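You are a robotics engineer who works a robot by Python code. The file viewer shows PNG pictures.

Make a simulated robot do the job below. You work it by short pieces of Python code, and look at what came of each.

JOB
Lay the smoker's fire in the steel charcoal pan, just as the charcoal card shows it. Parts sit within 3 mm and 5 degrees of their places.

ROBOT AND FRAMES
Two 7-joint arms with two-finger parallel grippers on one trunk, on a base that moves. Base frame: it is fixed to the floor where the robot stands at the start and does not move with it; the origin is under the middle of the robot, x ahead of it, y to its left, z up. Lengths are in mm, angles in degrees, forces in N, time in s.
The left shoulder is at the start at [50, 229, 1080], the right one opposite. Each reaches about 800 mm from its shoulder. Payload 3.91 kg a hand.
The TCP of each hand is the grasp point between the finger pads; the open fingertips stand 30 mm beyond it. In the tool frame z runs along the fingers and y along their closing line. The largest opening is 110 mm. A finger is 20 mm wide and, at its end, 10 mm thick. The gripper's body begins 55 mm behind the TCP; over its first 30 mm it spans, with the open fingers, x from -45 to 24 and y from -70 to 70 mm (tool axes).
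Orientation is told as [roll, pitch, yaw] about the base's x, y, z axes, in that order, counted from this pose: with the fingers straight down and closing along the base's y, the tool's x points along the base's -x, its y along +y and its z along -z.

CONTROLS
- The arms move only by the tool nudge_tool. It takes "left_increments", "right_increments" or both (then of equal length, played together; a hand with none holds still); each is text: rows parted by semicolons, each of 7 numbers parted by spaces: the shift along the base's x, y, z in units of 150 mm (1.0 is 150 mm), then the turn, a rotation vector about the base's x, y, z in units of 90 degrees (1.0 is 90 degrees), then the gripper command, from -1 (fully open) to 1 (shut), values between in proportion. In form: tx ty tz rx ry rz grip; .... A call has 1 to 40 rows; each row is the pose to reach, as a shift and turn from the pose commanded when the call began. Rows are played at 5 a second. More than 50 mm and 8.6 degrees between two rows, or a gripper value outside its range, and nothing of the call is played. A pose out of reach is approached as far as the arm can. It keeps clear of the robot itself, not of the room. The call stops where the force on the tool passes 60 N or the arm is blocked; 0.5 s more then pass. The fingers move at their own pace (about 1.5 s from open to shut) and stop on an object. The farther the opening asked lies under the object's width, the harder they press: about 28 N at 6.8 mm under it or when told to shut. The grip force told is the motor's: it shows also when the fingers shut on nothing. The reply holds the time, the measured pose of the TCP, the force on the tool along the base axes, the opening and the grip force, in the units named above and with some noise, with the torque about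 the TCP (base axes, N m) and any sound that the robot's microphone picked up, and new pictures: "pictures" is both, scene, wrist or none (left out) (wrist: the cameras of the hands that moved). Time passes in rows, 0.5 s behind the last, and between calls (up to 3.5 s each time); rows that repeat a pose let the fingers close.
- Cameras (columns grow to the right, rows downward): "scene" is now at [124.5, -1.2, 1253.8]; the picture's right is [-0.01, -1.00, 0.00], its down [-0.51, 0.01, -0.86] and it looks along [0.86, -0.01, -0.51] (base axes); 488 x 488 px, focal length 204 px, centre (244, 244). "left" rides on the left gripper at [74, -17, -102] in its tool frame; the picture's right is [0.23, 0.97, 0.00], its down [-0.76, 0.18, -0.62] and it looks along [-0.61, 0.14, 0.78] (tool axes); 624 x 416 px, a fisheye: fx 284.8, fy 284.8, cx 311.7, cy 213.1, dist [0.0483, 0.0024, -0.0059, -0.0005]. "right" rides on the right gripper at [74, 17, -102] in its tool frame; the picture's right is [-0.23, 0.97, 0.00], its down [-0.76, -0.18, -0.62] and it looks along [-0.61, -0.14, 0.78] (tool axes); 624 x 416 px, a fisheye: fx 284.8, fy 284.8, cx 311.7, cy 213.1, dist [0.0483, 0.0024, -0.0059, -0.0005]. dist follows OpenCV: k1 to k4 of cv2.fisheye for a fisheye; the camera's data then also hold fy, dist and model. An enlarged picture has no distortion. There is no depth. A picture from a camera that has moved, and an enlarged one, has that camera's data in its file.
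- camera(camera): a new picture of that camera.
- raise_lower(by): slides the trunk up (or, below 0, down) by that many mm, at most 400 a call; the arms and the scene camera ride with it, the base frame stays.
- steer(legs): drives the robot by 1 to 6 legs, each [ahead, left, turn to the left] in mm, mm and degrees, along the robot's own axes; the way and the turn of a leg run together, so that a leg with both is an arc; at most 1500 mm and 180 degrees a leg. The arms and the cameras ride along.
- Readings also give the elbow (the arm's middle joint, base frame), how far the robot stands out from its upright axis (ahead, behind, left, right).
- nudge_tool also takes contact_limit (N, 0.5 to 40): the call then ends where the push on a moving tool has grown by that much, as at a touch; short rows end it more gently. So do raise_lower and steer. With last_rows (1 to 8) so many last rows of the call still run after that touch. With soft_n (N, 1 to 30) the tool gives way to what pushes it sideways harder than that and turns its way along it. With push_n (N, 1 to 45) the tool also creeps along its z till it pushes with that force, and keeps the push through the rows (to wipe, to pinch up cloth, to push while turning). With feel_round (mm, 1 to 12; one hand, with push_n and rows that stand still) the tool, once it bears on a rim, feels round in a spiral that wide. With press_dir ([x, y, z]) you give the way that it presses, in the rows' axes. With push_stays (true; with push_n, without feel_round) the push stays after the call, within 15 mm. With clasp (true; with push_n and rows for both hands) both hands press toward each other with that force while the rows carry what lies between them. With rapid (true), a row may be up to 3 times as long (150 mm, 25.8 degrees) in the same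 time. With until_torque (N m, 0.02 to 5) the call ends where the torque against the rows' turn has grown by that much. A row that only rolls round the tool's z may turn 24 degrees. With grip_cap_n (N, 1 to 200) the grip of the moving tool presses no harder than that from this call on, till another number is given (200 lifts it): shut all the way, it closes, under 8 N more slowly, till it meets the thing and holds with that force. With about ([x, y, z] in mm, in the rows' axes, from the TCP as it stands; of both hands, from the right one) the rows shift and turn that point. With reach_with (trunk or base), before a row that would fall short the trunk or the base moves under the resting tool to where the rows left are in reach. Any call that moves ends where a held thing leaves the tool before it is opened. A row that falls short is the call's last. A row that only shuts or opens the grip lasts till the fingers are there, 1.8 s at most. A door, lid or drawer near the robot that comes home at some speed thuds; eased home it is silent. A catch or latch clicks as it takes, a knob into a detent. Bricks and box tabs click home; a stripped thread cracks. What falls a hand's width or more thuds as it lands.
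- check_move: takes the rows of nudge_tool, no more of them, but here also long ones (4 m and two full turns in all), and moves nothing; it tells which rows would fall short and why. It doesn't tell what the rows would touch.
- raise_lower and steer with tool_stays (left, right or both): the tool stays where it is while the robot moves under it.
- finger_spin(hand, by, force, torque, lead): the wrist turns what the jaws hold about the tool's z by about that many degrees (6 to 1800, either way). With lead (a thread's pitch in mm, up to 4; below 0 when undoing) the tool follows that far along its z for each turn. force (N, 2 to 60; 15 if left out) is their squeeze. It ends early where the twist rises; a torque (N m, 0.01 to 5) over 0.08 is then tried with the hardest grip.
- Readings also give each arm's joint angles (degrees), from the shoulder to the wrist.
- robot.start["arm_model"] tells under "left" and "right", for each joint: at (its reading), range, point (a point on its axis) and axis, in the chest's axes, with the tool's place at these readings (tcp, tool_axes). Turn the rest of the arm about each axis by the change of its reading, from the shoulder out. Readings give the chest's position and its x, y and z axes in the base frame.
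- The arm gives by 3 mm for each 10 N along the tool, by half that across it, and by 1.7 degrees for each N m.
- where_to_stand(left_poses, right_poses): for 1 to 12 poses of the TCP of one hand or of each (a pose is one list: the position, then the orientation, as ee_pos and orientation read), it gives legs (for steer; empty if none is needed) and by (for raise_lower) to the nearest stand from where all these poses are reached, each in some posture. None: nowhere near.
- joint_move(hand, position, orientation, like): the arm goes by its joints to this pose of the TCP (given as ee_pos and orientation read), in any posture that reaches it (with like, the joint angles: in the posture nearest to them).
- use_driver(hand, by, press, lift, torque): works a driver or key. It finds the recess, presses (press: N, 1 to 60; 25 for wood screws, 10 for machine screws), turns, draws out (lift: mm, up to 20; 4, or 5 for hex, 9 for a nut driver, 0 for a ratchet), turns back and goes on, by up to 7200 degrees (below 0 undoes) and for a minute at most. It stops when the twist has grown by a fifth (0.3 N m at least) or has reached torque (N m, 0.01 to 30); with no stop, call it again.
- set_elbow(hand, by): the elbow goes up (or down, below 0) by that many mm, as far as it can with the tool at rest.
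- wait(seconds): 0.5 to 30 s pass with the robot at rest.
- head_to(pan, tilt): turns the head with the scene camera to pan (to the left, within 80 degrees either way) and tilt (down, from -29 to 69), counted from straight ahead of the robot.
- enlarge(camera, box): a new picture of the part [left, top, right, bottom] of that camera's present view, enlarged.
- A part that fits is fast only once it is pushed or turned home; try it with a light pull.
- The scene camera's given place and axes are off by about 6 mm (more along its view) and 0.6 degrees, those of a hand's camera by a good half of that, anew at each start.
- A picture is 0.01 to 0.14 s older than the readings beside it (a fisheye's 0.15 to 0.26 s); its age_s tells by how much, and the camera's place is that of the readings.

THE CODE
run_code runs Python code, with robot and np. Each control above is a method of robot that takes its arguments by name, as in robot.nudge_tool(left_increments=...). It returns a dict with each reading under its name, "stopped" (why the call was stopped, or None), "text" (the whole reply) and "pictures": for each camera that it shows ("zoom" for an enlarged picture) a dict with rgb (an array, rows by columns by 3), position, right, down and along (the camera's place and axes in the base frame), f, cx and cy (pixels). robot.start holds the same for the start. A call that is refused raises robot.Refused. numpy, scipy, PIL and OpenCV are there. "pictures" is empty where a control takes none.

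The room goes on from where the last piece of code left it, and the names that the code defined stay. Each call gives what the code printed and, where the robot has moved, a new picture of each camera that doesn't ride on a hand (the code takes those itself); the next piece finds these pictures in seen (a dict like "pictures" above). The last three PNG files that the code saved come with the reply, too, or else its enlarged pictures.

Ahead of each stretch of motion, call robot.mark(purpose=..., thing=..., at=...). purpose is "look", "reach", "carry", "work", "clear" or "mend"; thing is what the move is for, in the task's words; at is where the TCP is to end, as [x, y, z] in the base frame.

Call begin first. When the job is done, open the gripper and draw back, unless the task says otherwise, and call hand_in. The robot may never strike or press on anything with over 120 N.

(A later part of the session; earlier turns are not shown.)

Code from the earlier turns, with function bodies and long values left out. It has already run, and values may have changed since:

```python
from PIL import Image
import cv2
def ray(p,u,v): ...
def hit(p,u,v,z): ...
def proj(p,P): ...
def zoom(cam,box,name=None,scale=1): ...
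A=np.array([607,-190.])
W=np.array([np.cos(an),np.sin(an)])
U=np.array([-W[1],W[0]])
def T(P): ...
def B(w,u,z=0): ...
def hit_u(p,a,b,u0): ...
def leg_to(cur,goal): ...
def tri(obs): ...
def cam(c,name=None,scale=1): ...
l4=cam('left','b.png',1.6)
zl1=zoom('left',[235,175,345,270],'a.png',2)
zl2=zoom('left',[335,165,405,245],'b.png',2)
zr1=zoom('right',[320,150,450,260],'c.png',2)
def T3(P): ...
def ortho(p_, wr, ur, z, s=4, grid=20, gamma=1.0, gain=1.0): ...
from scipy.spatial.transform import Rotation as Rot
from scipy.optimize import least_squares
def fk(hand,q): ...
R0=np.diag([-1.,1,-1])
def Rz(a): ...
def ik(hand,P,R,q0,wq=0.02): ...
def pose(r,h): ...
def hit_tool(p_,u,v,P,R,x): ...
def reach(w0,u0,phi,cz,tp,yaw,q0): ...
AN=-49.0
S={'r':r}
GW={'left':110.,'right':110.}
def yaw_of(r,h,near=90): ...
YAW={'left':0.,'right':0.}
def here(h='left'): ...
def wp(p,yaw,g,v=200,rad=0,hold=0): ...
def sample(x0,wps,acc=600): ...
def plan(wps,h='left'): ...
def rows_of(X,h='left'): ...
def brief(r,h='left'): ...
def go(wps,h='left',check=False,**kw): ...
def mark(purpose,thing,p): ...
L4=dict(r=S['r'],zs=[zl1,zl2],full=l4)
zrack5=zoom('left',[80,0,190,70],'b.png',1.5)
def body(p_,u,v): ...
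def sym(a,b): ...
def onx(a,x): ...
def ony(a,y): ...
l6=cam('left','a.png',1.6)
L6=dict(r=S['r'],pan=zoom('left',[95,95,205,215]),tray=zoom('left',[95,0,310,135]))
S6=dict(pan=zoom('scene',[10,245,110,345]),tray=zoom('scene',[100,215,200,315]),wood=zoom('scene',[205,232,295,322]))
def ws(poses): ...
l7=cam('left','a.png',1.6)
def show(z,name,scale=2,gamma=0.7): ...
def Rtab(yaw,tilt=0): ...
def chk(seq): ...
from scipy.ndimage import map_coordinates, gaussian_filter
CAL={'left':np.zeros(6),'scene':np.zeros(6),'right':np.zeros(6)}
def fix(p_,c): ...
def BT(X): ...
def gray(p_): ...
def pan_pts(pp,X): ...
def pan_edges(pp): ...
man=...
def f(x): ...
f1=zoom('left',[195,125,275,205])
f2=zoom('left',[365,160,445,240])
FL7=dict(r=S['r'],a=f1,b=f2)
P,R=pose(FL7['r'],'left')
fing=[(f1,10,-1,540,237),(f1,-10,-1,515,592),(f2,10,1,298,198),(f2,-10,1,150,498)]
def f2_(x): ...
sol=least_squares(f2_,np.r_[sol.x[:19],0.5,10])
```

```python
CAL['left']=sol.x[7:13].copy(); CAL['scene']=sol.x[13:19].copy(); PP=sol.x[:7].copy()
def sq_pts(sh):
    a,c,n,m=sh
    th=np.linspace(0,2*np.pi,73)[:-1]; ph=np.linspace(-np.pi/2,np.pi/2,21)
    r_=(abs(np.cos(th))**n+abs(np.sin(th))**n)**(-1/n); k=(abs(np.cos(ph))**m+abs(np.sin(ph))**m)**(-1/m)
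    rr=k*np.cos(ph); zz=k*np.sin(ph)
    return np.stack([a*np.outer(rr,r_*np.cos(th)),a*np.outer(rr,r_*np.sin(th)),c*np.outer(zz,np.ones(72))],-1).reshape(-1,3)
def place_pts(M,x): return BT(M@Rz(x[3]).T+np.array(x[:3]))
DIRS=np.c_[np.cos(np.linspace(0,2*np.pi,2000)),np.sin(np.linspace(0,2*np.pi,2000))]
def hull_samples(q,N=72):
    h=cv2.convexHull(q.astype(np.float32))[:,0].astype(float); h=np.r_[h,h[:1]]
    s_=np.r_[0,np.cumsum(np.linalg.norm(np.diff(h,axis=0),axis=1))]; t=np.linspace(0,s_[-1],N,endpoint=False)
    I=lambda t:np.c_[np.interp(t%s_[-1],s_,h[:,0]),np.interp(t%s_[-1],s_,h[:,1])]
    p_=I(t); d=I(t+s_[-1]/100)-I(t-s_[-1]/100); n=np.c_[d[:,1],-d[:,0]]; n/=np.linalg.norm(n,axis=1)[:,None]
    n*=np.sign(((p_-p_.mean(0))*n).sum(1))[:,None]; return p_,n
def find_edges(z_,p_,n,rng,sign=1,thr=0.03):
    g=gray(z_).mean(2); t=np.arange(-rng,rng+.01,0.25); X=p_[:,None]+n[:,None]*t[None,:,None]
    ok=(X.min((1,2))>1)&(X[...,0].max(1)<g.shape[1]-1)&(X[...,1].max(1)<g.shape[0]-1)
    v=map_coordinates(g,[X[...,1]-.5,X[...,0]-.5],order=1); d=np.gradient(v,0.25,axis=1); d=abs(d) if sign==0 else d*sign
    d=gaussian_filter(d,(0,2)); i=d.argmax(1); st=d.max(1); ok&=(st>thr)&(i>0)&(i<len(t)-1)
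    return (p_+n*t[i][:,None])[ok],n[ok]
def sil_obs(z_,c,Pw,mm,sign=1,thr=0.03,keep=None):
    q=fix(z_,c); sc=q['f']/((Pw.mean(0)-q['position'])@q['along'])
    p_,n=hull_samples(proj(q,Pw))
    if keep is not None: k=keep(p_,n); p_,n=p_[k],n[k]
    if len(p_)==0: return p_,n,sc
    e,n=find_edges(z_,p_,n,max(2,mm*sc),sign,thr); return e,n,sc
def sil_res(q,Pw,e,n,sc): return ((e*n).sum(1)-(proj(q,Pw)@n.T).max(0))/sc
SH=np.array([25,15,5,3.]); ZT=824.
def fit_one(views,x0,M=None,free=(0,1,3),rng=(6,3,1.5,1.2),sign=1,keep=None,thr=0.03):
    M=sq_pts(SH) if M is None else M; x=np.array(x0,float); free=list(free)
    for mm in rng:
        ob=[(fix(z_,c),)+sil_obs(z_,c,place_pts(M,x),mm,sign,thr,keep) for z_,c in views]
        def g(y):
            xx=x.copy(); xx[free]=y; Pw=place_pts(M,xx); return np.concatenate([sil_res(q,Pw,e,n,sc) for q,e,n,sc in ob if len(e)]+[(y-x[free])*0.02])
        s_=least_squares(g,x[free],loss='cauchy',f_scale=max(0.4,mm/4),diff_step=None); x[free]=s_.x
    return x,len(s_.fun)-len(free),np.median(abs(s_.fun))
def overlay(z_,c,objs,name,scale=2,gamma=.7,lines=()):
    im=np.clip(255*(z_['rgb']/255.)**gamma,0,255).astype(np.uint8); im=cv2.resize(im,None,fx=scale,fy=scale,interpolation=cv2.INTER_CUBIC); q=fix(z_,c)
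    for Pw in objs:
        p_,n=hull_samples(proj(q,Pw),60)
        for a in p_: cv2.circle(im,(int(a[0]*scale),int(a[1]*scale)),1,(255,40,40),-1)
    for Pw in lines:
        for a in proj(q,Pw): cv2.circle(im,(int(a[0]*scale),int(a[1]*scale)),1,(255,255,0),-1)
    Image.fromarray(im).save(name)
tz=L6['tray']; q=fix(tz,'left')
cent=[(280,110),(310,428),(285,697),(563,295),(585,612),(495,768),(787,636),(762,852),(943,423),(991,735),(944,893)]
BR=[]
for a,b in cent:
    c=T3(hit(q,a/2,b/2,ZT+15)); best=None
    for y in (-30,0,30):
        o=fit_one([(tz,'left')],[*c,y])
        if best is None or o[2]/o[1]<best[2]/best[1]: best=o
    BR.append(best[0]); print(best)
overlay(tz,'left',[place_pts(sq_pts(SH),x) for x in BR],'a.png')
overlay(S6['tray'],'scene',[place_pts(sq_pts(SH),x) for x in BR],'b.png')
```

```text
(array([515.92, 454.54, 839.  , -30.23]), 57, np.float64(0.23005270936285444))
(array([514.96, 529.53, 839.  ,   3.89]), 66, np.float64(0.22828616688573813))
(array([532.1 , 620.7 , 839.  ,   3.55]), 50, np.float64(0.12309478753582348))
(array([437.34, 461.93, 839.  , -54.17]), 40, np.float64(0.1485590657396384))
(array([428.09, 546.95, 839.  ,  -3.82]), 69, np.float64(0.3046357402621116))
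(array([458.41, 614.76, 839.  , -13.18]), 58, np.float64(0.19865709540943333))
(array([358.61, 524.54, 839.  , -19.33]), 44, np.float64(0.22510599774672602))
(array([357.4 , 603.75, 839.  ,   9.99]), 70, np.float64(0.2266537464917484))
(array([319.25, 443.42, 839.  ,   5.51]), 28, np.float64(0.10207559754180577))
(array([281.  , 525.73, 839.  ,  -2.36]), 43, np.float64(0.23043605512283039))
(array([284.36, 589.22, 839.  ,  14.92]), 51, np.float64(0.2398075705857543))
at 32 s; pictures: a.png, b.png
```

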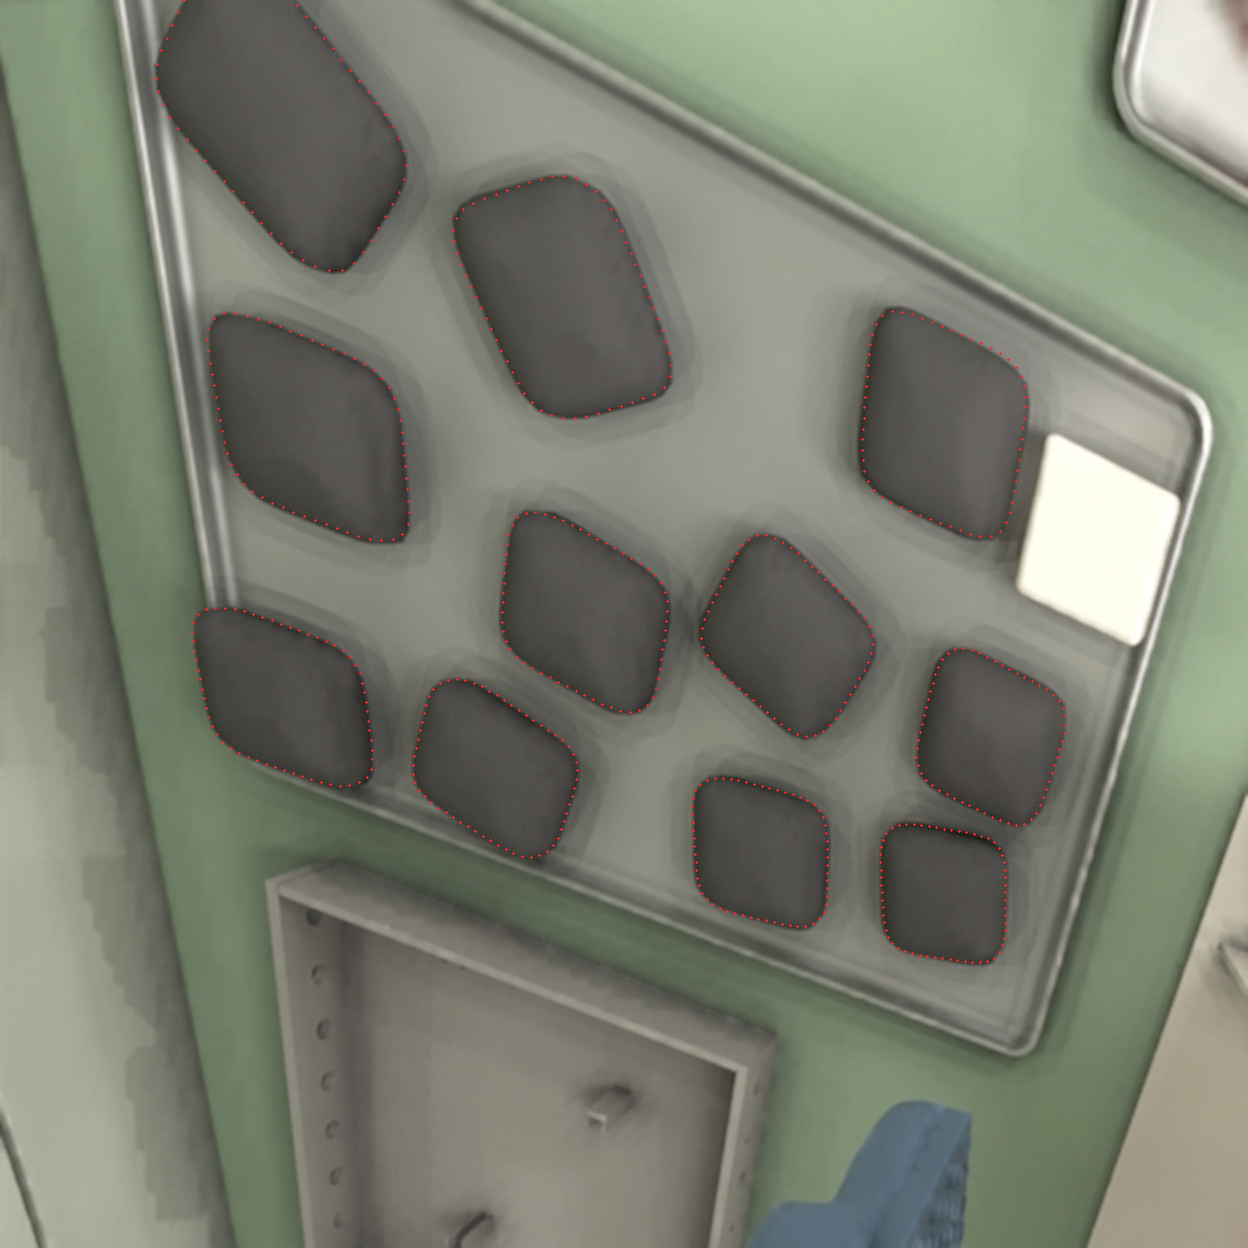

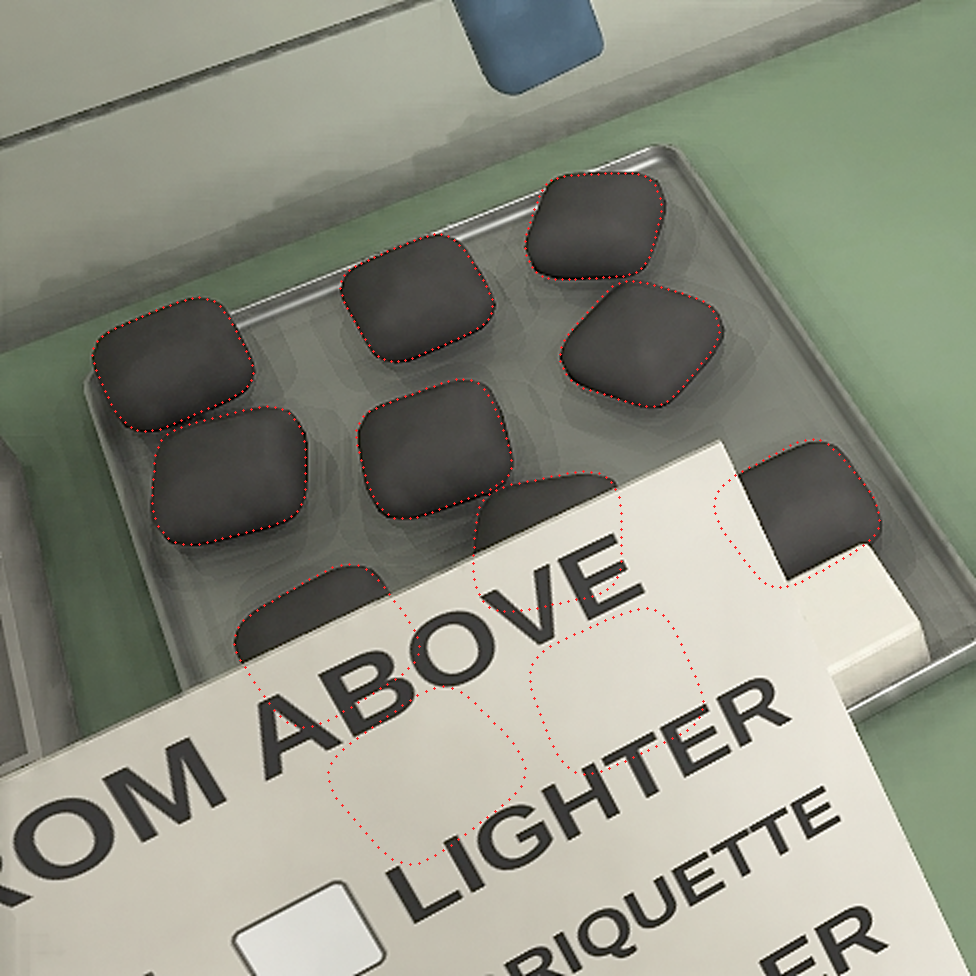

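```python
vis={'left':(tz,range(11)),'scene':(S6['tray'],[0,1,2,3,4,5]),'right':(zr1,[3,4,5,6,7])}
x=np.r_[SH,839,np.array(BR)[:,[0,1,3]].ravel(),np.zeros(6),CAL['scene']]
for mm in (5,2.5,1.2,1.2):
    def un(x): return x[:4],x[4],x[5:38].reshape(11,3),{'left':CAL['left'],'right':x[38:44],'scene':x[44:50]}
    sh,zc_,bb,cal=un(x); M=sq_pts(sh); ob=[]
    for c,(z_,ids) in vis.items():
        for i in ids: ob.append((z_,c,i)+sil_obs(z_,cal[c],place_pts(M,[bb[i,0],bb[i,1],zc_,bb[i,2]]),mm if c=='right' else 1.5,1,0.02))
    def g(x):
        sh,zc_,bb,cal=un(x); M=sq_pts(sh); qs={c:fix(vis[c][0],cal[c]) for c in vis}
        return np.concatenate([sil_res(qs[c],place_pts(M,[bb[i,0],bb[i,1],zc_,bb[i,2]]),e,n,sc) for z_,c,i,e,n,sc in ob if len(e)]+[x[38:41]/8,x[41:44]/.8,(x[44:47]-CAL['scene'][:3])/4,(x[47:50]-CAL['scene'][3:])/.3])
    s_=least_squares(g,x,loss='cauchy',f_scale=max(.4,mm/3),max_nfev=12); x=s_.x
print(un(x),np.median(abs(s_.fun)))
print('table z from pan foot',[T3(hit(fix(L6['pan'],'left'),a/2,b/2,z_)) for a,b in ((257,128),(1140,478)) for z_ in (820,824)], T3(pan_pts(PP,[[94,-113,0]])[0]),T3(pan_pts(PP,[[-94,-113,0]])[0]))
```

```text
(array([26.16, 18.13,  4.6 ,  2.33]), np.float64(834.2245030631973), array([[519.04, 454.81, -31.78],
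       [517.74, 531.06,   3.32],
       [534.9 , 622.93,   2.61],
       [439.48, 462.18, -56.91],
       [430.28, 548.19,  -7.44],
       [460.78, 616.8 , -14.09],
       [360.02, 525.64, -22.43],
       [358.84, 605.7 ,   6.3 ],
       [320.5 , 443.88,   1.5 ],
       [281.75, 526.75,  -0.02],
       [285.  , 590.89,  12.47]]), {'left': array([-1.83, -3.16,  1.25,  0.01,  0.04, -0.28]), 'right': array([-1.88, -2.16, -1.06, -0.21,  0.1 , -0.43]), 'scene': array([ 4.03,  2.07, -2.62, -0.45, -0.14, -0.56])}) 0.1396739894095101
table z from pan foot [array([534.  , 686.25, 820.  ]), array([531.47, 684.2 , 824.  ]), array([345.31, 688.75, 820.  ]), array([344.27, 686.67, 824.  ])] [532.71 685.09   0.  ] [344.73 688.27   0.  ]
at 32 s; pictures: none, as the robot has not moved
```

```python
L=lambda z_:fix(z_,'left')
X1,e1=tri([(L(l4),188/1.6,244/1.6),(L(l6),577/1.6,178/1.6)]); X2,e2=tri([(L(zl2),698/2,490/2),(L(zrack5),738/1.5,903/1.5)])
print(T3(X1),e1,T3(X2),e2)
CARD=np.array([T3(X1),T3(X2)])
for n,(o1,o2) in dict(d1=((770,722),(335,435)),d1b=((704,862),(212,301)),d2=((516,678),(418,316)),d2b=((455,820),(294,170)),e1=((895,328),(600,667))).items():
    X,e=tri([(L(zl2),o1[0]/2,o1[1]/2),(L(zrack5),o2[0]/1.5,o2[1]/1.5)]); print(n,T3(X),e)
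SH=np.array([25.2,16,4.7,2.5])
TILT={'left':0.,'right':0.}
def wp(p,yaw,g,tilt=0,v=200,rad=0,hold=0): return dict(x=np.r_[np.array(p,float),yaw,tilt,g],v=v,rad=rad,hold=hold)
def sample(x0,wps,acc=600):
    pts=[x0]+[w['x'] for w in wps]
    def Ln(a,b): d=b-a; return max(np.linalg.norm(d[:3]),np.hypot(d[3],d[4])*5.2,1e-6)
    X=[pts[0]]; V=[wps[0]['v']]
    for i,w in enumerate(wps):
        a=X[-1]; b=pts[i+1]; last=i==len(wps)-1
        if not last and w['rad']>0:
            c=pts[i+2]; la=Ln(a,b); lc=Ln(b,c); ra=min(w['rad'],la*0.95); rc=min(w['rad'],lc*0.5)
            b0=b+(a-b)*ra/la; b1=b+(c-b)*rc/lc
            for t in np.linspace(0,1,40)[1:]: X.append(a+(b0-a)*t); V.append(w['v'])
            for t in np.linspace(0,1,40)[1:]: X.append((1-t)**2*b0+2*t*(1-t)*b+t*t*b1); V.append(w['v']*(1-t)+t*wps[i+1]['v'])
        else:
            for t in np.linspace(0,1,60)[1:]: X.append(a+(b-a)*t); V.append(w['v'])
            if not last: V[-1]=min(V[-1],25)
    X=np.array(X); V=np.array(V,float); ds=np.array([Ln(X[i],X[i+1]) for i in range(len(X)-1)])
    V[0]=min(V[0],30); V[-1]=min(V[-1],10)
    for i in range(1,len(V)): V[i]=min(V[i],np.sqrt(V[i-1]**2+2*acc*ds[i-1]))
    for i in range(len(V)-2,-1,-1): V[i]=min(V[i],np.sqrt(V[i+1]**2+2*acc*ds[i]))
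    t=np.r_[0,np.cumsum(2*ds/(V[1:]+V[:-1]))]; n=max(1,int(np.ceil(t[-1]/0.2)))
    tt=np.linspace(0,t[-1],n+1)[1:]
    return np.stack([np.interp(tt,t,X[:,k]) for k in range(6)],1)
def plan(wps,h='left'):
    x0=np.r_[T3(np.array(S['r'][h+'_ee_pos'])),YAW[h],TILT[h],GW[h]]; out=[]; cur=[]
    for w in wps:
        cur.append(w)
        if w['hold'] or w is wps[-1]:
            X=np.array([w['x']]) if len(cur)==1 and np.allclose(w['x'][:5],x0[:5],atol=0.02) else sample(x0,cur)
            out+=list(X)+[X[-1]]*max(0,int(w['hold'])); x0=X[-1]; cur=[]
    return np.array(out)
def rows_of(X,h='left'):
    P,R=pose(S['r'],h); res=Rot.from_matrix(R@Rtab(YAW[h],TILT[h]).T).as_rotvec(); rows=[]
    for i,x in enumerate(X):
        f_=max(0,1-(i+1)/min(3,len(X)))
        rv=Rot.from_matrix(Rot.from_rotvec(res*f_).as_matrix()@Rtab(x[3],x[4])@R.T).as_rotvec(degrees=True)/90
        rows.append(np.r_[(B(*x[:3])-P)/150,rv,np.clip(1-x[5]/55,-1,1)])
    return '; '.join(' '.join('%.5f'%v for v in q) for q in rows)
def segd(a,b,c,d):
    t=np.linspace(0,1,60)[:,None]; return np.linalg.norm((a+(b-a)*t)[:,None]-(c+(d-c)*t)[None],axis=2).min()
def armpts(r):
    C=np.array(r['chest position']); CA=np.array(r['chest axes']); P,R=pose(r,'left')
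    return T3(C+CA.T@[50,229,0]),T3(np.array(r['left_elbow'])),T3(P-190*R[:,2])
def brief(r,h='left'):
    P,R=pose(r,h); er=Rot.from_matrix(Rz(-AN)@R@Rtab(YAW[h],TILT[h]).T@Rz(AN)).as_rotvec(degrees=True); s_,e_,w_=armpts(r)
    print('t',r['time_s'],'stop',r['stopped'],'| tcp',T3(P).round(1),'oerr',er,'F',r[h+'_ft_force'],'grip',r[h+'_grip_width'],r[h+'_finger_force'],'| elb',e_.round(),'card',round(segd(s_,e_,*CARD)),round(segd(e_,w_,*CARD)),'q',np.round(r[h+'_joint angles']),'cz',r['chest position'][2])
    extra={k:v for k,v in r.items() if not k.startswith(('left_','right_','left joints','right joints')) and k not in ('stopped','time_s','text','pictures','trunk travel left (down, up)','robot x, y, heading','stands out','chest position','chest axes','head pan, tilt','stops so far')}
    if extra: print('  ',extra)
def go(wps,h='left',check=False,**kw):
    X=plan(wps,h); s_=rows_of(X,h)
    c=robot.check_move(**{h+'_increments':s_})
    if check or 'every row is in reach' not in c['text']:
        print(len(X),'rows:',c['text'])
        if check: return X
        raise RuntimeError('not in reach')
    r=robot.nudge_tool(**{h+'_increments':s_},**kw); S['r']=r; GW[h]=X[-1,5]; YAW[h]=X[-1,3]; TILT[h]=X[-1,4]; S['X']=X; brief(r,h); return r
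X=go([wp((510,621,950),183,66,15)],check=True)
```

```text
[ 139.71  481.67 1080.78] [0.5 0.5] [ 129.65  902.1  1082.88] [0.7 0.7]
d1 [ 292.54 1015.66  885.77] [0.6 0.6]
d1b [ 324.7  1016.84  883.93] [0.4 0.4]
d2 [292.65 971.   887.02] [0.5 0.5]
d2b [323.7  971.32 886.67] [0.4 0.4]
e1 [ 228.39 1015.83  862.29] [0.5 0.5]
13 rows: every row is in reach
at 32 s; pictures: scene
```

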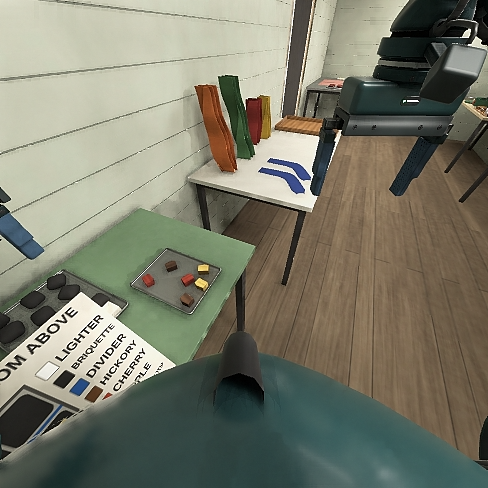

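```python
mark('reach','briquette for far row, second place',(524,622,866))
r=go([wp((503,622,950),183,66,15)])
l8=cam('left','a.png',1.6)
```

```text
t 34.6 stop None | tcp [502.4 623.4 950.8] oerr [-0.09 -0.2   0.17] F [-1.0, 0.1, 0.1] grip 67.1 0.0 | elb [ 244.  785. 1273.] card 193 220 q [  96.   85. -127.   67.  -90.   52.   53.] cz 1279.1
at 35 s; pictures: scene, a.png
```

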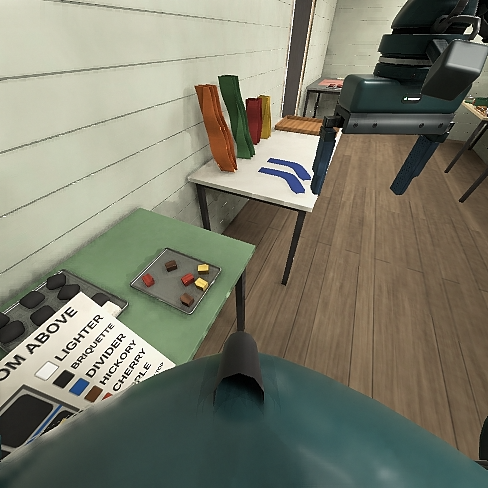

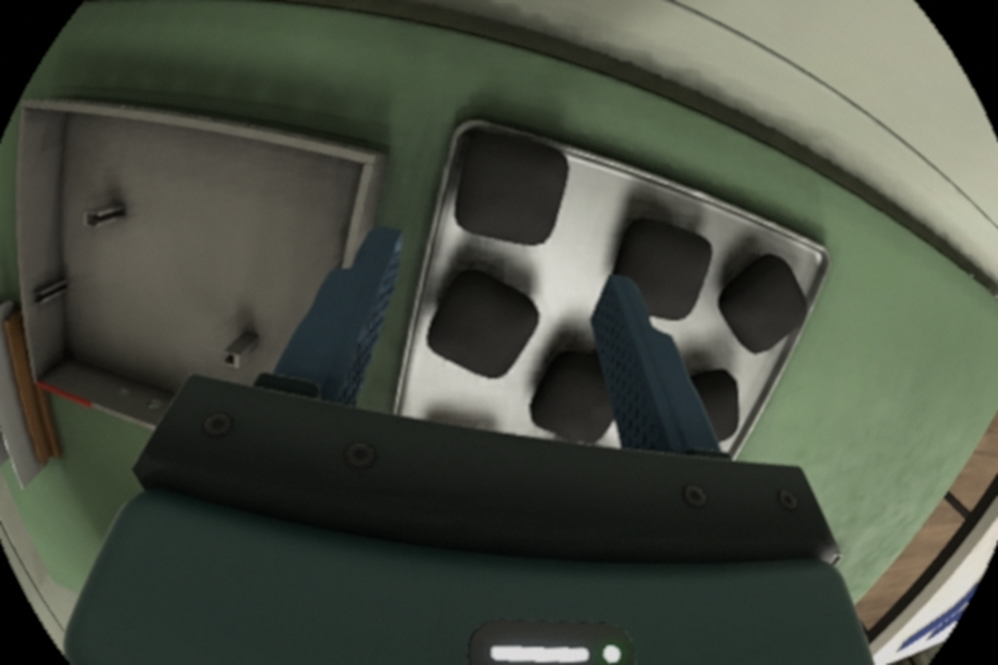

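```python
rc=robot.camera(camera='left'); print([k for k in rc.keys()]); 
L8=dict(tray=zoom('left',[255,60,400,245]),tray2=zoom('left',[370,110,530,270]),pan1=zoom('left',[10,50,130,270]),pan2=zoom('left',[110,60,260,270]))
print([T3(v['position']) for v in L8.values()],T3(l8['position']))
P,R=pose(S['r'],'left'); print(T3(P+R@[74,-17,-102]))
def pan_lines(pp): return [pan_pts(pp,e) for e in pan_edges(pp)]
overlay(L8['tray'],'left',[place_pts(sq_pts(SH),x_) for x_ in BR],'a.png',1.6)
overlay(L8['pan1'],'left',[],'b.png',1.6,lines=pan_lines(PP))
overlay(L8['pan2'],'left',[],'c.png',1.6,lines=pan_lines(PP))
```

```text
['stopped', 'text', 'taken', 'pictures']
[array([ 545.04,  642.39, 1068.6 ]), array([ 545.04,  642.39, 1068.6 ]), array([ 545.04,  642.39, 1068.6 ]), array([ 545.04,  642.39, 1068.6 ])] [ 545.04  642.39 1068.6 ]
[ 546.07  643.04 1068.6 ]
at 35 s; pictures: a.png, b.png, c.png
```

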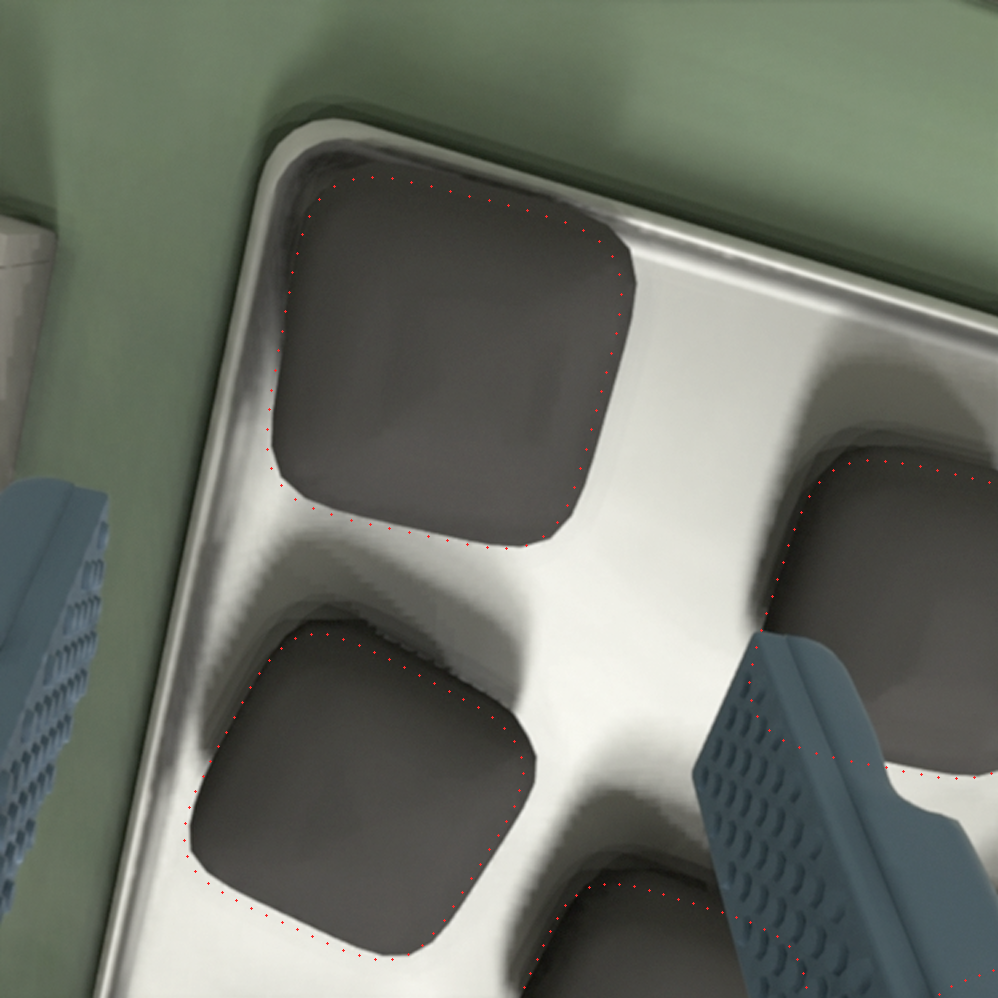

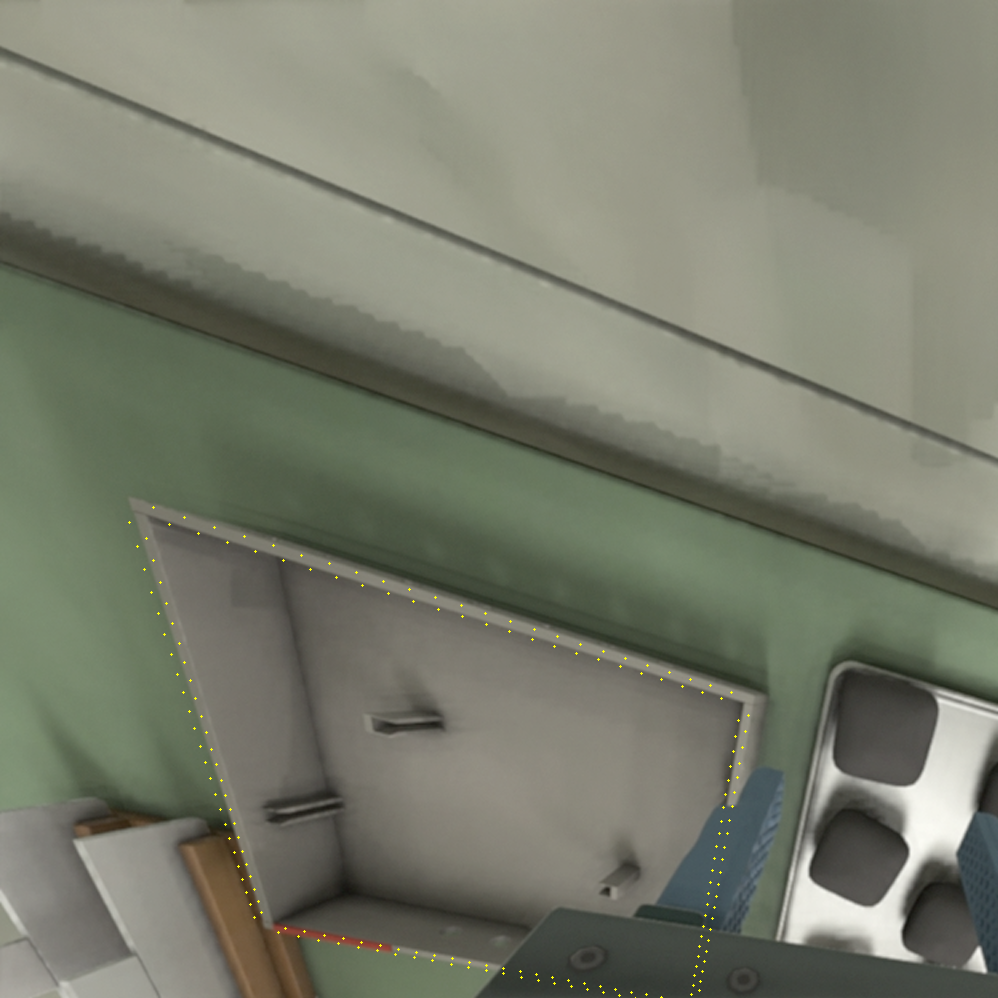

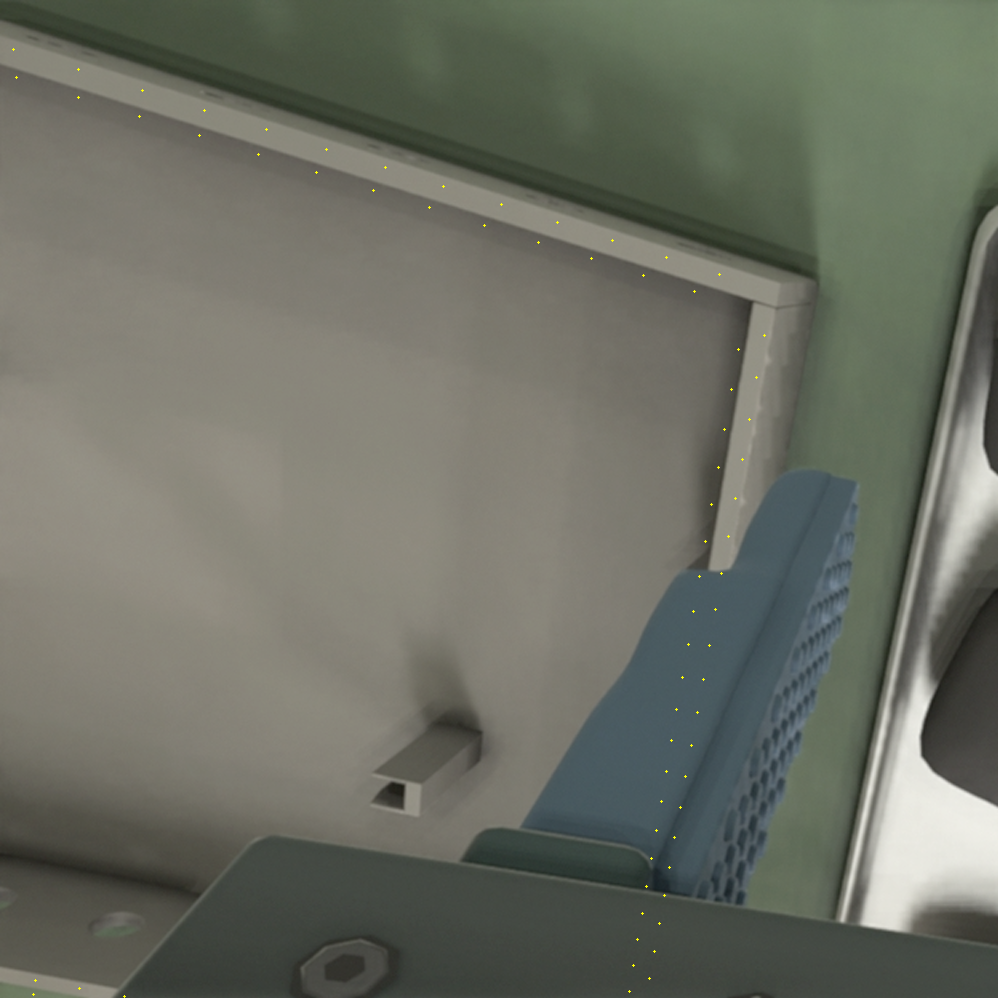

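```python
def occl_mask(z_):
    im=z_['rgb'].astype(int); m=((im[...,2]-im[...,0])>6)&(im[...,2]>=im[...,1]-8)
    return cv2.dilate(m.astype(np.uint8),np.ones((9,9),np.uint8))
def hand_mask_pts(z_,Pw):
    # true where the line of sight passes the gripper's body (in the camera's own frame)
    q=proj(dict(l8,position=z_['position'],right=z_['right'],down=z_['down'],along=z_['along']),Pw)
    return q[:,1]>np.interp(q[:,0],[0,80,115,200,300,400,505,530,624],[400,290,228,242,262,276,286,340,400])-4
def rim_obs(z_,c,pp,mm,thr=0.012):
    q=fix(z_,c); out=[]; om=occl_mask(z_)
    for k,e in enumerate(pan_edges(pp)):
        Pw=pan_pts(pp,e); uv=proj(q,Pw); d=np.gradient(uv,axis=0); n=np.c_[d[:,1],-d[:,0]]; n/=np.linalg.norm(n,axis=1)[:,None]
        other=proj(q,pan_pts(pp,pan_edges(pp)[(k+4)%8])); n*=np.sign(((uv-other)*n).sum(1))[:,None]   # away from the rim strip
        sc=q['f']/((Pw-q['position'])@q['along'])
        for i in range(len(e)):
            a,b=uv[i]
            if not(5<a<om.shape[1]-5 and 5<b<om.shape[0]-5) or sc[i]<0 or om[int(b),int(a)]: continue
            if c is not None and z_['rgb'].shape[0]==624 and hand_mask_pts(z_,Pw[i:i+1])[0]: continue
            ee,nn=find_edges(z_,uv[i:i+1],n[i:i+1],max(1.5,mm*sc[i]),-1,thr)
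            if len(ee): out.append((k,i,*ee[0],*nn[0],sc[i]))
    return np.array(out).reshape(-1,7)
def rim_res(q,pp,ob):
    E=np.array(pan_edges(pp)); uv=proj(q,pan_pts(pp,E[ob[:,0].astype(int),ob[:,1].astype(int)]))
    return ((ob[:,2:4]-uv)*ob[:,4:6]).sum(1)/ob[:,6]
man8=[(L8['pan1'],1.6,[(1,1,0,130,497),(1,1,1,150,516),(1,-1,1,745,700),(-1,1,1,275,926)]),(L8['pan2'],1.6,[(1,-1,1,752,301),(1,-1,0,778,281)])]
manL=[(z_,2,p_) for z_,c,p_ in man if c=='left']+man8
P7,R7=pose(FL7['r'],'left')
def fing_res(d,o):
    return np.concatenate([(proj(fix(z_,d),P7+R7@np.array([xx*o[1]/10,s_*(39.8+o[0]),30]))[0]-[a/1.5,b/1.5])/6. for z_,xx,s_,a,b in fing]+[[(o[0]-.5)/.5,(o[1]-10)/.4]])
def g(x):
    pp=x[:7]; out=[]
    for z_,s_,pts in manL:
        q=fix(z_,x[7:13])
        for sw,su,inn,a,b in pts: out+=list((proj(q,pan_pts(pp,[sw*(pp[3]-inn*pp[6]),su*(pp[4]-inn*pp[6]),pp[5]]))[0]-[a/s_,b/s_])/1.)
    return np.r_[out,fing_res(x[7:13],x[13:15]),x[7:10]/3,x[10:13]/.3]
s_=least_squares(g,np.r_[PP,CAL['left'],.5,9.7]); print(s_.x); print(np.sqrt(np.diag(np.linalg.inv(s_.jac.T@s_.jac)))); print(s_.fun)
x1=s_.x.copy()
```

```text
[441.86 799.82  -0.91  94.43 113.41 859.57   4.08  -1.9   -2.85  -0.62
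   0.02   0.07  -0.19   0.98   9.81]
[0.23 0.36 0.08 0.16 0.21 1.17 0.14 0.3  0.26 1.17 0.05 0.04 0.07 0.33
 0.22]
[-0.59  0.32 -0.64 -1.24  0.38 -0.68  0.92  1.69  0.82  1.16  0.45  1.75
 -0.4  -2.3  -0.03 -1.05  0.59  0.13 -0.18 -0.46 -0.63 -0.47  1.06 -0.06
 -0.06  0.85  0.86  0.24 -0.32 -0.47 -1.    1.2  -1.85 -2.37 -0.31 -0.7
  0.52  1.43  0.2  -0.24 -0.1   0.08 -0.6  -0.2  -0.28  0.26  0.97 -0.47
 -0.63 -0.95 -0.21  0.08  0.23 -0.63]
at 35 s; pictures: none, as the robot has not moved
```

```python
rimv=[(zl1,0),(L6['pan'],1),(L8['pan1'],2),(L8['pan2'],2)]
brv=[(tz,1,list(range(11))),(L8['tray'],2,[2,5]),(L8['tray2'],2,[0,1])]
def un(x): return x[:7],x[7:13],x[13:15],x[15:19],x[19],x[20:53].reshape(11,3),x[53:].reshape(-1,6)
bb0=np.array(BR)[:,[0,1,3]].copy(); bb0[:,0]+=1.5; bb0[:,2]-=2
x=np.r_[x1,SH,837,bb0.ravel(),np.zeros(18)]
for mm in (2.0,1.2,1.0):
    pp,d,o,sh,zc_,bb,dv=un(x); M=sq_pts(sh)
    ro=[(z_,v,rim_obs(z_,d+dv[v],pp,min(mm,1.5))) for z_,v in rimv]
    bo=[]
    for z_,v,ids in brv:
        om=occl_mask(z_)
        for i in ids:
            e,n,sc=sil_obs(z_,d+dv[v],place_pts(M,[bb[i,0],bb[i,1],zc_,bb[i,2]]),mm*1.3,1,0.025)
            k=om[e[:,1].astype(int),e[:,0].astype(int)]==0; bo.append((z_,v,i,e[k],n[k],sc))
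    def g(x):
        pp,d,o,sh,zc_,bb,dv=un(x); M=sq_pts(sh)
        a=[rim_res(fix(z_,d+dv[v]),pp,ob)/.5 for z_,v,ob in ro]
        b=[sil_res(fix(z_,d+dv[v]),place_pts(M,[bb[i,0],bb[i,1],zc_,bb[i,2]]),e,n,sc)/.8 for z_,v,i,e,n,sc in bo if len(e)]
        return np.concatenate(a+b+[fing_res(d,o),d[:3]/3,d[3:]/.3,(dv/[.3,.3,.3,.05,.05,.05]).ravel()])
    s_=least_squares(g,x,loss='soft_l1',f_scale=1,max_nfev=10); x=s_.x
for a in un(x): print(a)
print([(len(ob),np.std(rim_res(fix(z_,x[7:13]+un(x)[6][v]),x[:7],ob)).round(2)) for z_,v,ob in ro])
pp,d,o,sh,zc_,bb,dv=un(x)
overlay(L8['tray'],d+dv[2],[place_pts(sq_pts(sh),[b[0],b[1],zc_,b[2]]) for b in bb],'a.png',1.6)
overlay(L8['pan1'],d+dv[2],[],'b.png',1.6,lines=pan_lines(pp))
```

```text
[441.86 799.24  -0.98  94.31 113.28 860.86   4.31]
[-1.44 -3.12  0.95 -0.   -0.09 -0.27]
[0.61 9.73]
[25.71 10.32  4.65  4.49]
838.3293322062292
[[517.35 453.69 -31.63]
 [516.33 529.49   2.72]
 [533.6  620.78   2.9 ]
 [438.25 461.19 -56.97]
 [429.26 546.61  -7.63]
 [459.76 614.69 -13.92]
 [359.3  524.28 -22.18]
 [358.37 603.71   6.17]
 [319.89 443.13   1.18]
 [281.57 525.32  -0.16]
 [284.93 589.13  12.41]]
[[ 0.07  0.11  0.24 -0.01  0.08 -0.1 ]
 [ 0.29 -0.06 -0.34  0.03  0.02  0.  ]
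 [-0.17 -0.01  0.05 -0.02 -0.17  0.05]]
[(167, np.float64(0.13)), (167, np.float64(0.08)), (113, np.float64(0.17)), (39, np.float64(0.11))]
at 35 s; pictures: a.png, b.png
```

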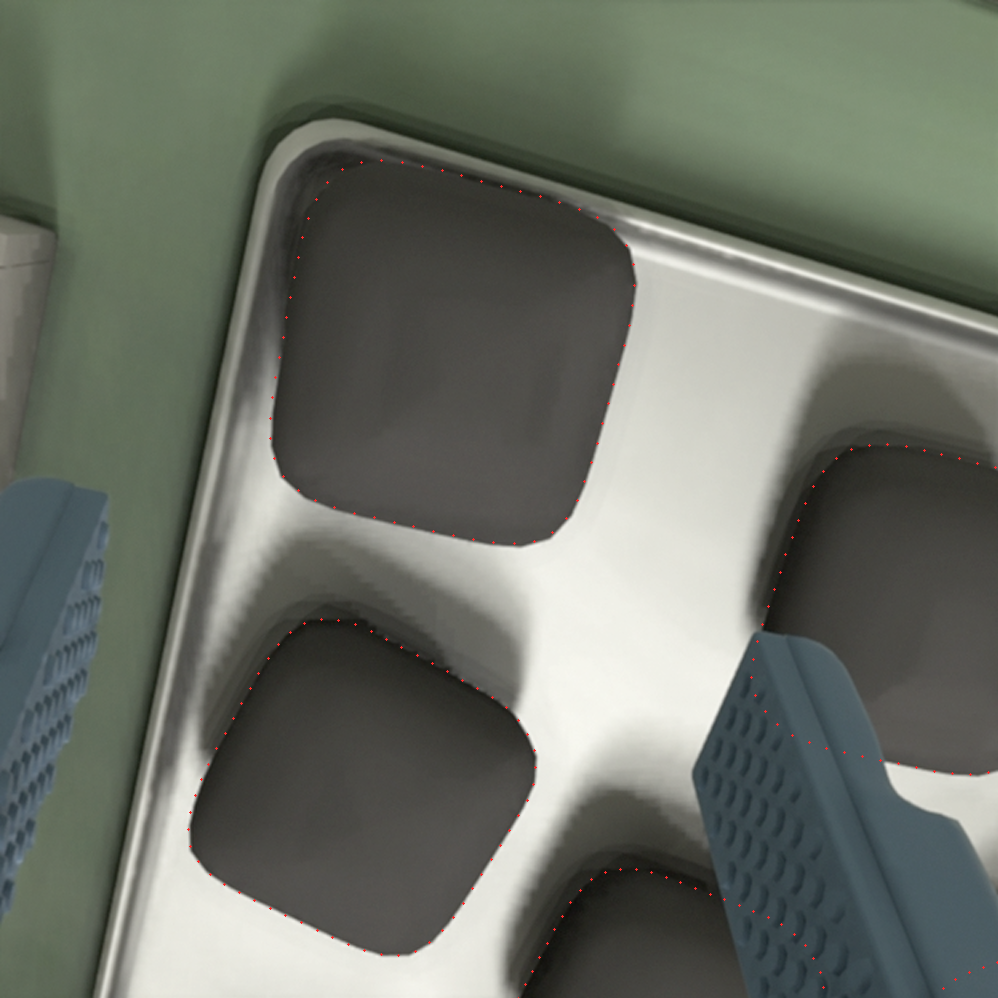

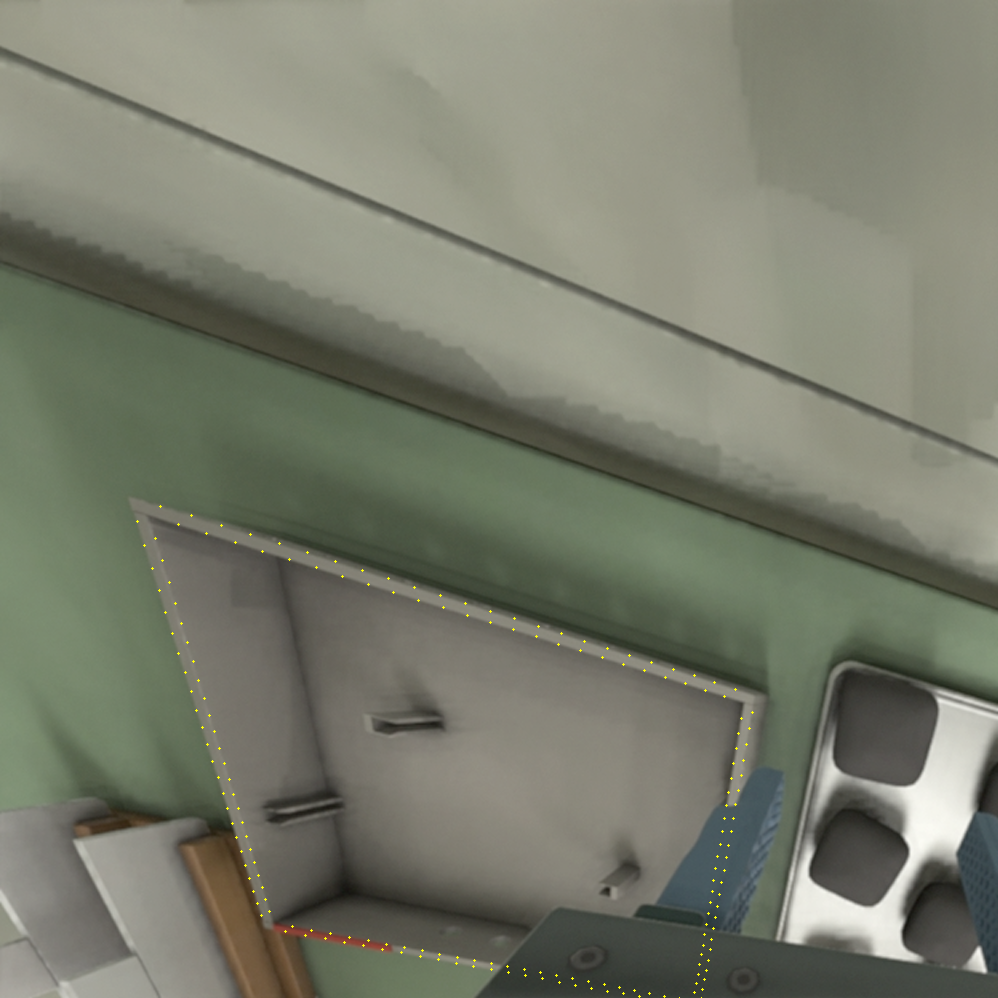

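```python
CAL['left']=d+np.array([0,0,0,0,-0.03,0]); PP=pp.copy(); DV=[d+v for v in dv]
BR=[np.array([b[0],b[1],838.3,b[2]]) for b in bb]
def toPan(X): X=np.array(X,float); return np.r_[Rz(PP[2])[:2,:2].T@(X[:2]-PP[:2]),X[2]]
def zat(q,a,b,Xw):
    d_=ray(q,a,b); o=q['position']; t=(Xw[:2]-o[:2])@d_[:2]/(d_[:2]@d_[:2]); X=o+t*d_; return round(X[2],1),round(np.linalg.norm(X[:2]-Xw[:2]),1)
q4=fix(zl1,DV[0]); q6=fix(L6['pan'],DV[1]); q8=fix(L8['pan2'],DV[2]); q81=fix(L8['pan1'],DV[2])
print('table',zat(q6,1140/2,478/2,pan_pts(PP,[[-94,-113,0]])[0]),zat(q6,257/2,128/2,pan_pts(PP,[[94,-113,0]])[0]),zat(q4,220/2,240/2,pan_pts(PP,[[-94,-113,0]])[0]),zat(q4,1127/2,432/2,pan_pts(PP,[[-94,113,0]])[0]))
print('floor',zat(q81,278/1.6,560/1.6,pan_pts(PP,[[90,109,0]])[0]),zat(q81,345/1.6,888/1.6,pan_pts(PP,[[-90,109,0]])[0]),zat(q6,330/2,935/2,pan_pts(PP,[[90,109,0]])[0]))
for n,(a,b,c) in dict(FL=((431,594),(764,657),(373,774)),NL=((436,570),(797,670),(370,804)),NR=((397,562),(798,637),(418,815)),FR=((392,588),(765,626),(420,783))).items():
    X,e=tri([(q4,a[0]/2,a[1]/2),(q6,b[0]/2,b[1]/2),(q8,c[0]/1.6,c[1]/1.6)]); print(n,toPan(T3(X)),e)
    if n=='NR': print('post foot',zat(q6,853/2,589/2,X),zat(q8,480/1.6,755/1.6,X))
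q6t=fix(tz,DV[1]); q8t=fix(L8['tray'],DV[2])
for z_ in (826,830,834):
    print(z_,'left rim',T3(hit(q8t,200/1.6,470/1.6,z_)),T3(hit(q6,800/2,203/2,z_)),'far rim',T3(hit(q8t,800/1.6,255/1.6,z_)),T3(hit(q6t,178/2,420/2,z_)))
print([T3(hit(q6t,a/2,b/2,829)) for a,b in ((800,180),(1140,680))])
```

```text
table (np.float64(821.0), np.float64(0.1)) (np.float64(822.2), np.float64(0.1)) (np.float64(819.0), np.float64(0.7)) (np.float64(819.9), np.float64(0.2))
floor (np.float64(824.8), np.float64(4.9)) (np.float64(824.4), np.float64(3.1)) (np.float64(825.1), np.float64(1.5))
FL [-26.74 -46.86 852.32] [0.4 0.5 0.2]
NL [-34.32 -46.69 852.28] [0.1 0.4 0.4]
NR [-34.31 -56.31 852.48] [0.1 0.1 0.1]
post foot (np.float64(823.9), np.float64(0.1)) (np.float64(822.3), np.float64(0.8))
FR [-26.49 -56.18 852.62] [0.3 0.4 0.2]
826 left rim [504.7 654.8 826. ] [422.55 652.05 826.  ] far rim [564.11 568.91 826.  ] [566.94 546.52 826.  ]
830 left rim [505.41 654.63 830.  ] [420.88 650.24 830.  ] far rim [563.82 570.17 830.  ] [564.12 545.55 830.  ]
834 left rim [506.11 654.45 834.  ] [419.2  648.43 834.  ] far rim [563.54 571.42 834.  ] [561.3  544.58 834.  ]
[array([376.79, 403.36, 829.  ]), array([235.2, 484.6, 829. ])]
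at 35 s; pictures: none, as the robot has not moved
```

```python
ms=[];Rm=[]
for r_,q_ in ((L4['r'],l4),(L6['r'],l6),(FL7['r'],l7),(S['r'],l8)):
    P,R=pose(r_,'left'); ms.append(R.T@(q_['position']-P)); Rm.append(R.T@np.c_[q_['right'],q_['down'],q_['along']])
    print(ms[-1],Rot.from_matrix(Rm[0].T@Rm[-1]).as_rotvec(degrees=True))
```

```text
[  75.49  -18.6  -100.64] [-0. -0. -0.]
[  72.88  -17.22 -102.46] [-0.08 -0.06 -0.29]
[  72.61  -16.35 -101.93] [-0.02 -0.15 -0.09]
[  72.97  -16.41 -102.27] [-0.09 -0.   -0.2 ]
at 35 s; pictures: none, as the robot has not moved
```

```python
for i in range(2):
    r=robot.wait(seconds=0.5); q_=cam('left'); P,R=pose(r,'left')
    print(r['time_s'],T3(P),r['left_orientation'],T3(q_['position']),R.T@(q_['position']-P),Rot.from_matrix(Rm[0].T@R.T@np.c_[q_['right'],q_['down'],q_['along']]).as_rotvec(degrees=True))
    C=np.array(r['chest position']); CA=np.array(r['chest axes']); print('  fk',T3(C+CA.T@fk('left',r['left_joint angles'])[0]))
S['r']=r
```

```text
35.1 [502.17 622.95 951.  ] [0.1, 15.2, 134.2] [ 544.79  641.95 1068.8 ] [  72.97  -16.41 -102.27] [-0.07 -0.01 -0.12]
  fk [501.78 621.24 952.12]
35.6 [502.17 622.95 951.  ] [0.1, 15.2, 134.2] [ 545.36  642.91 1068.  ] [  73.37  -17.34 -101.34] [ 0.08 -0.18 -0.1 ]
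  fk [501.78 621.24 952.12]
at 36 s; pictures: scene
```

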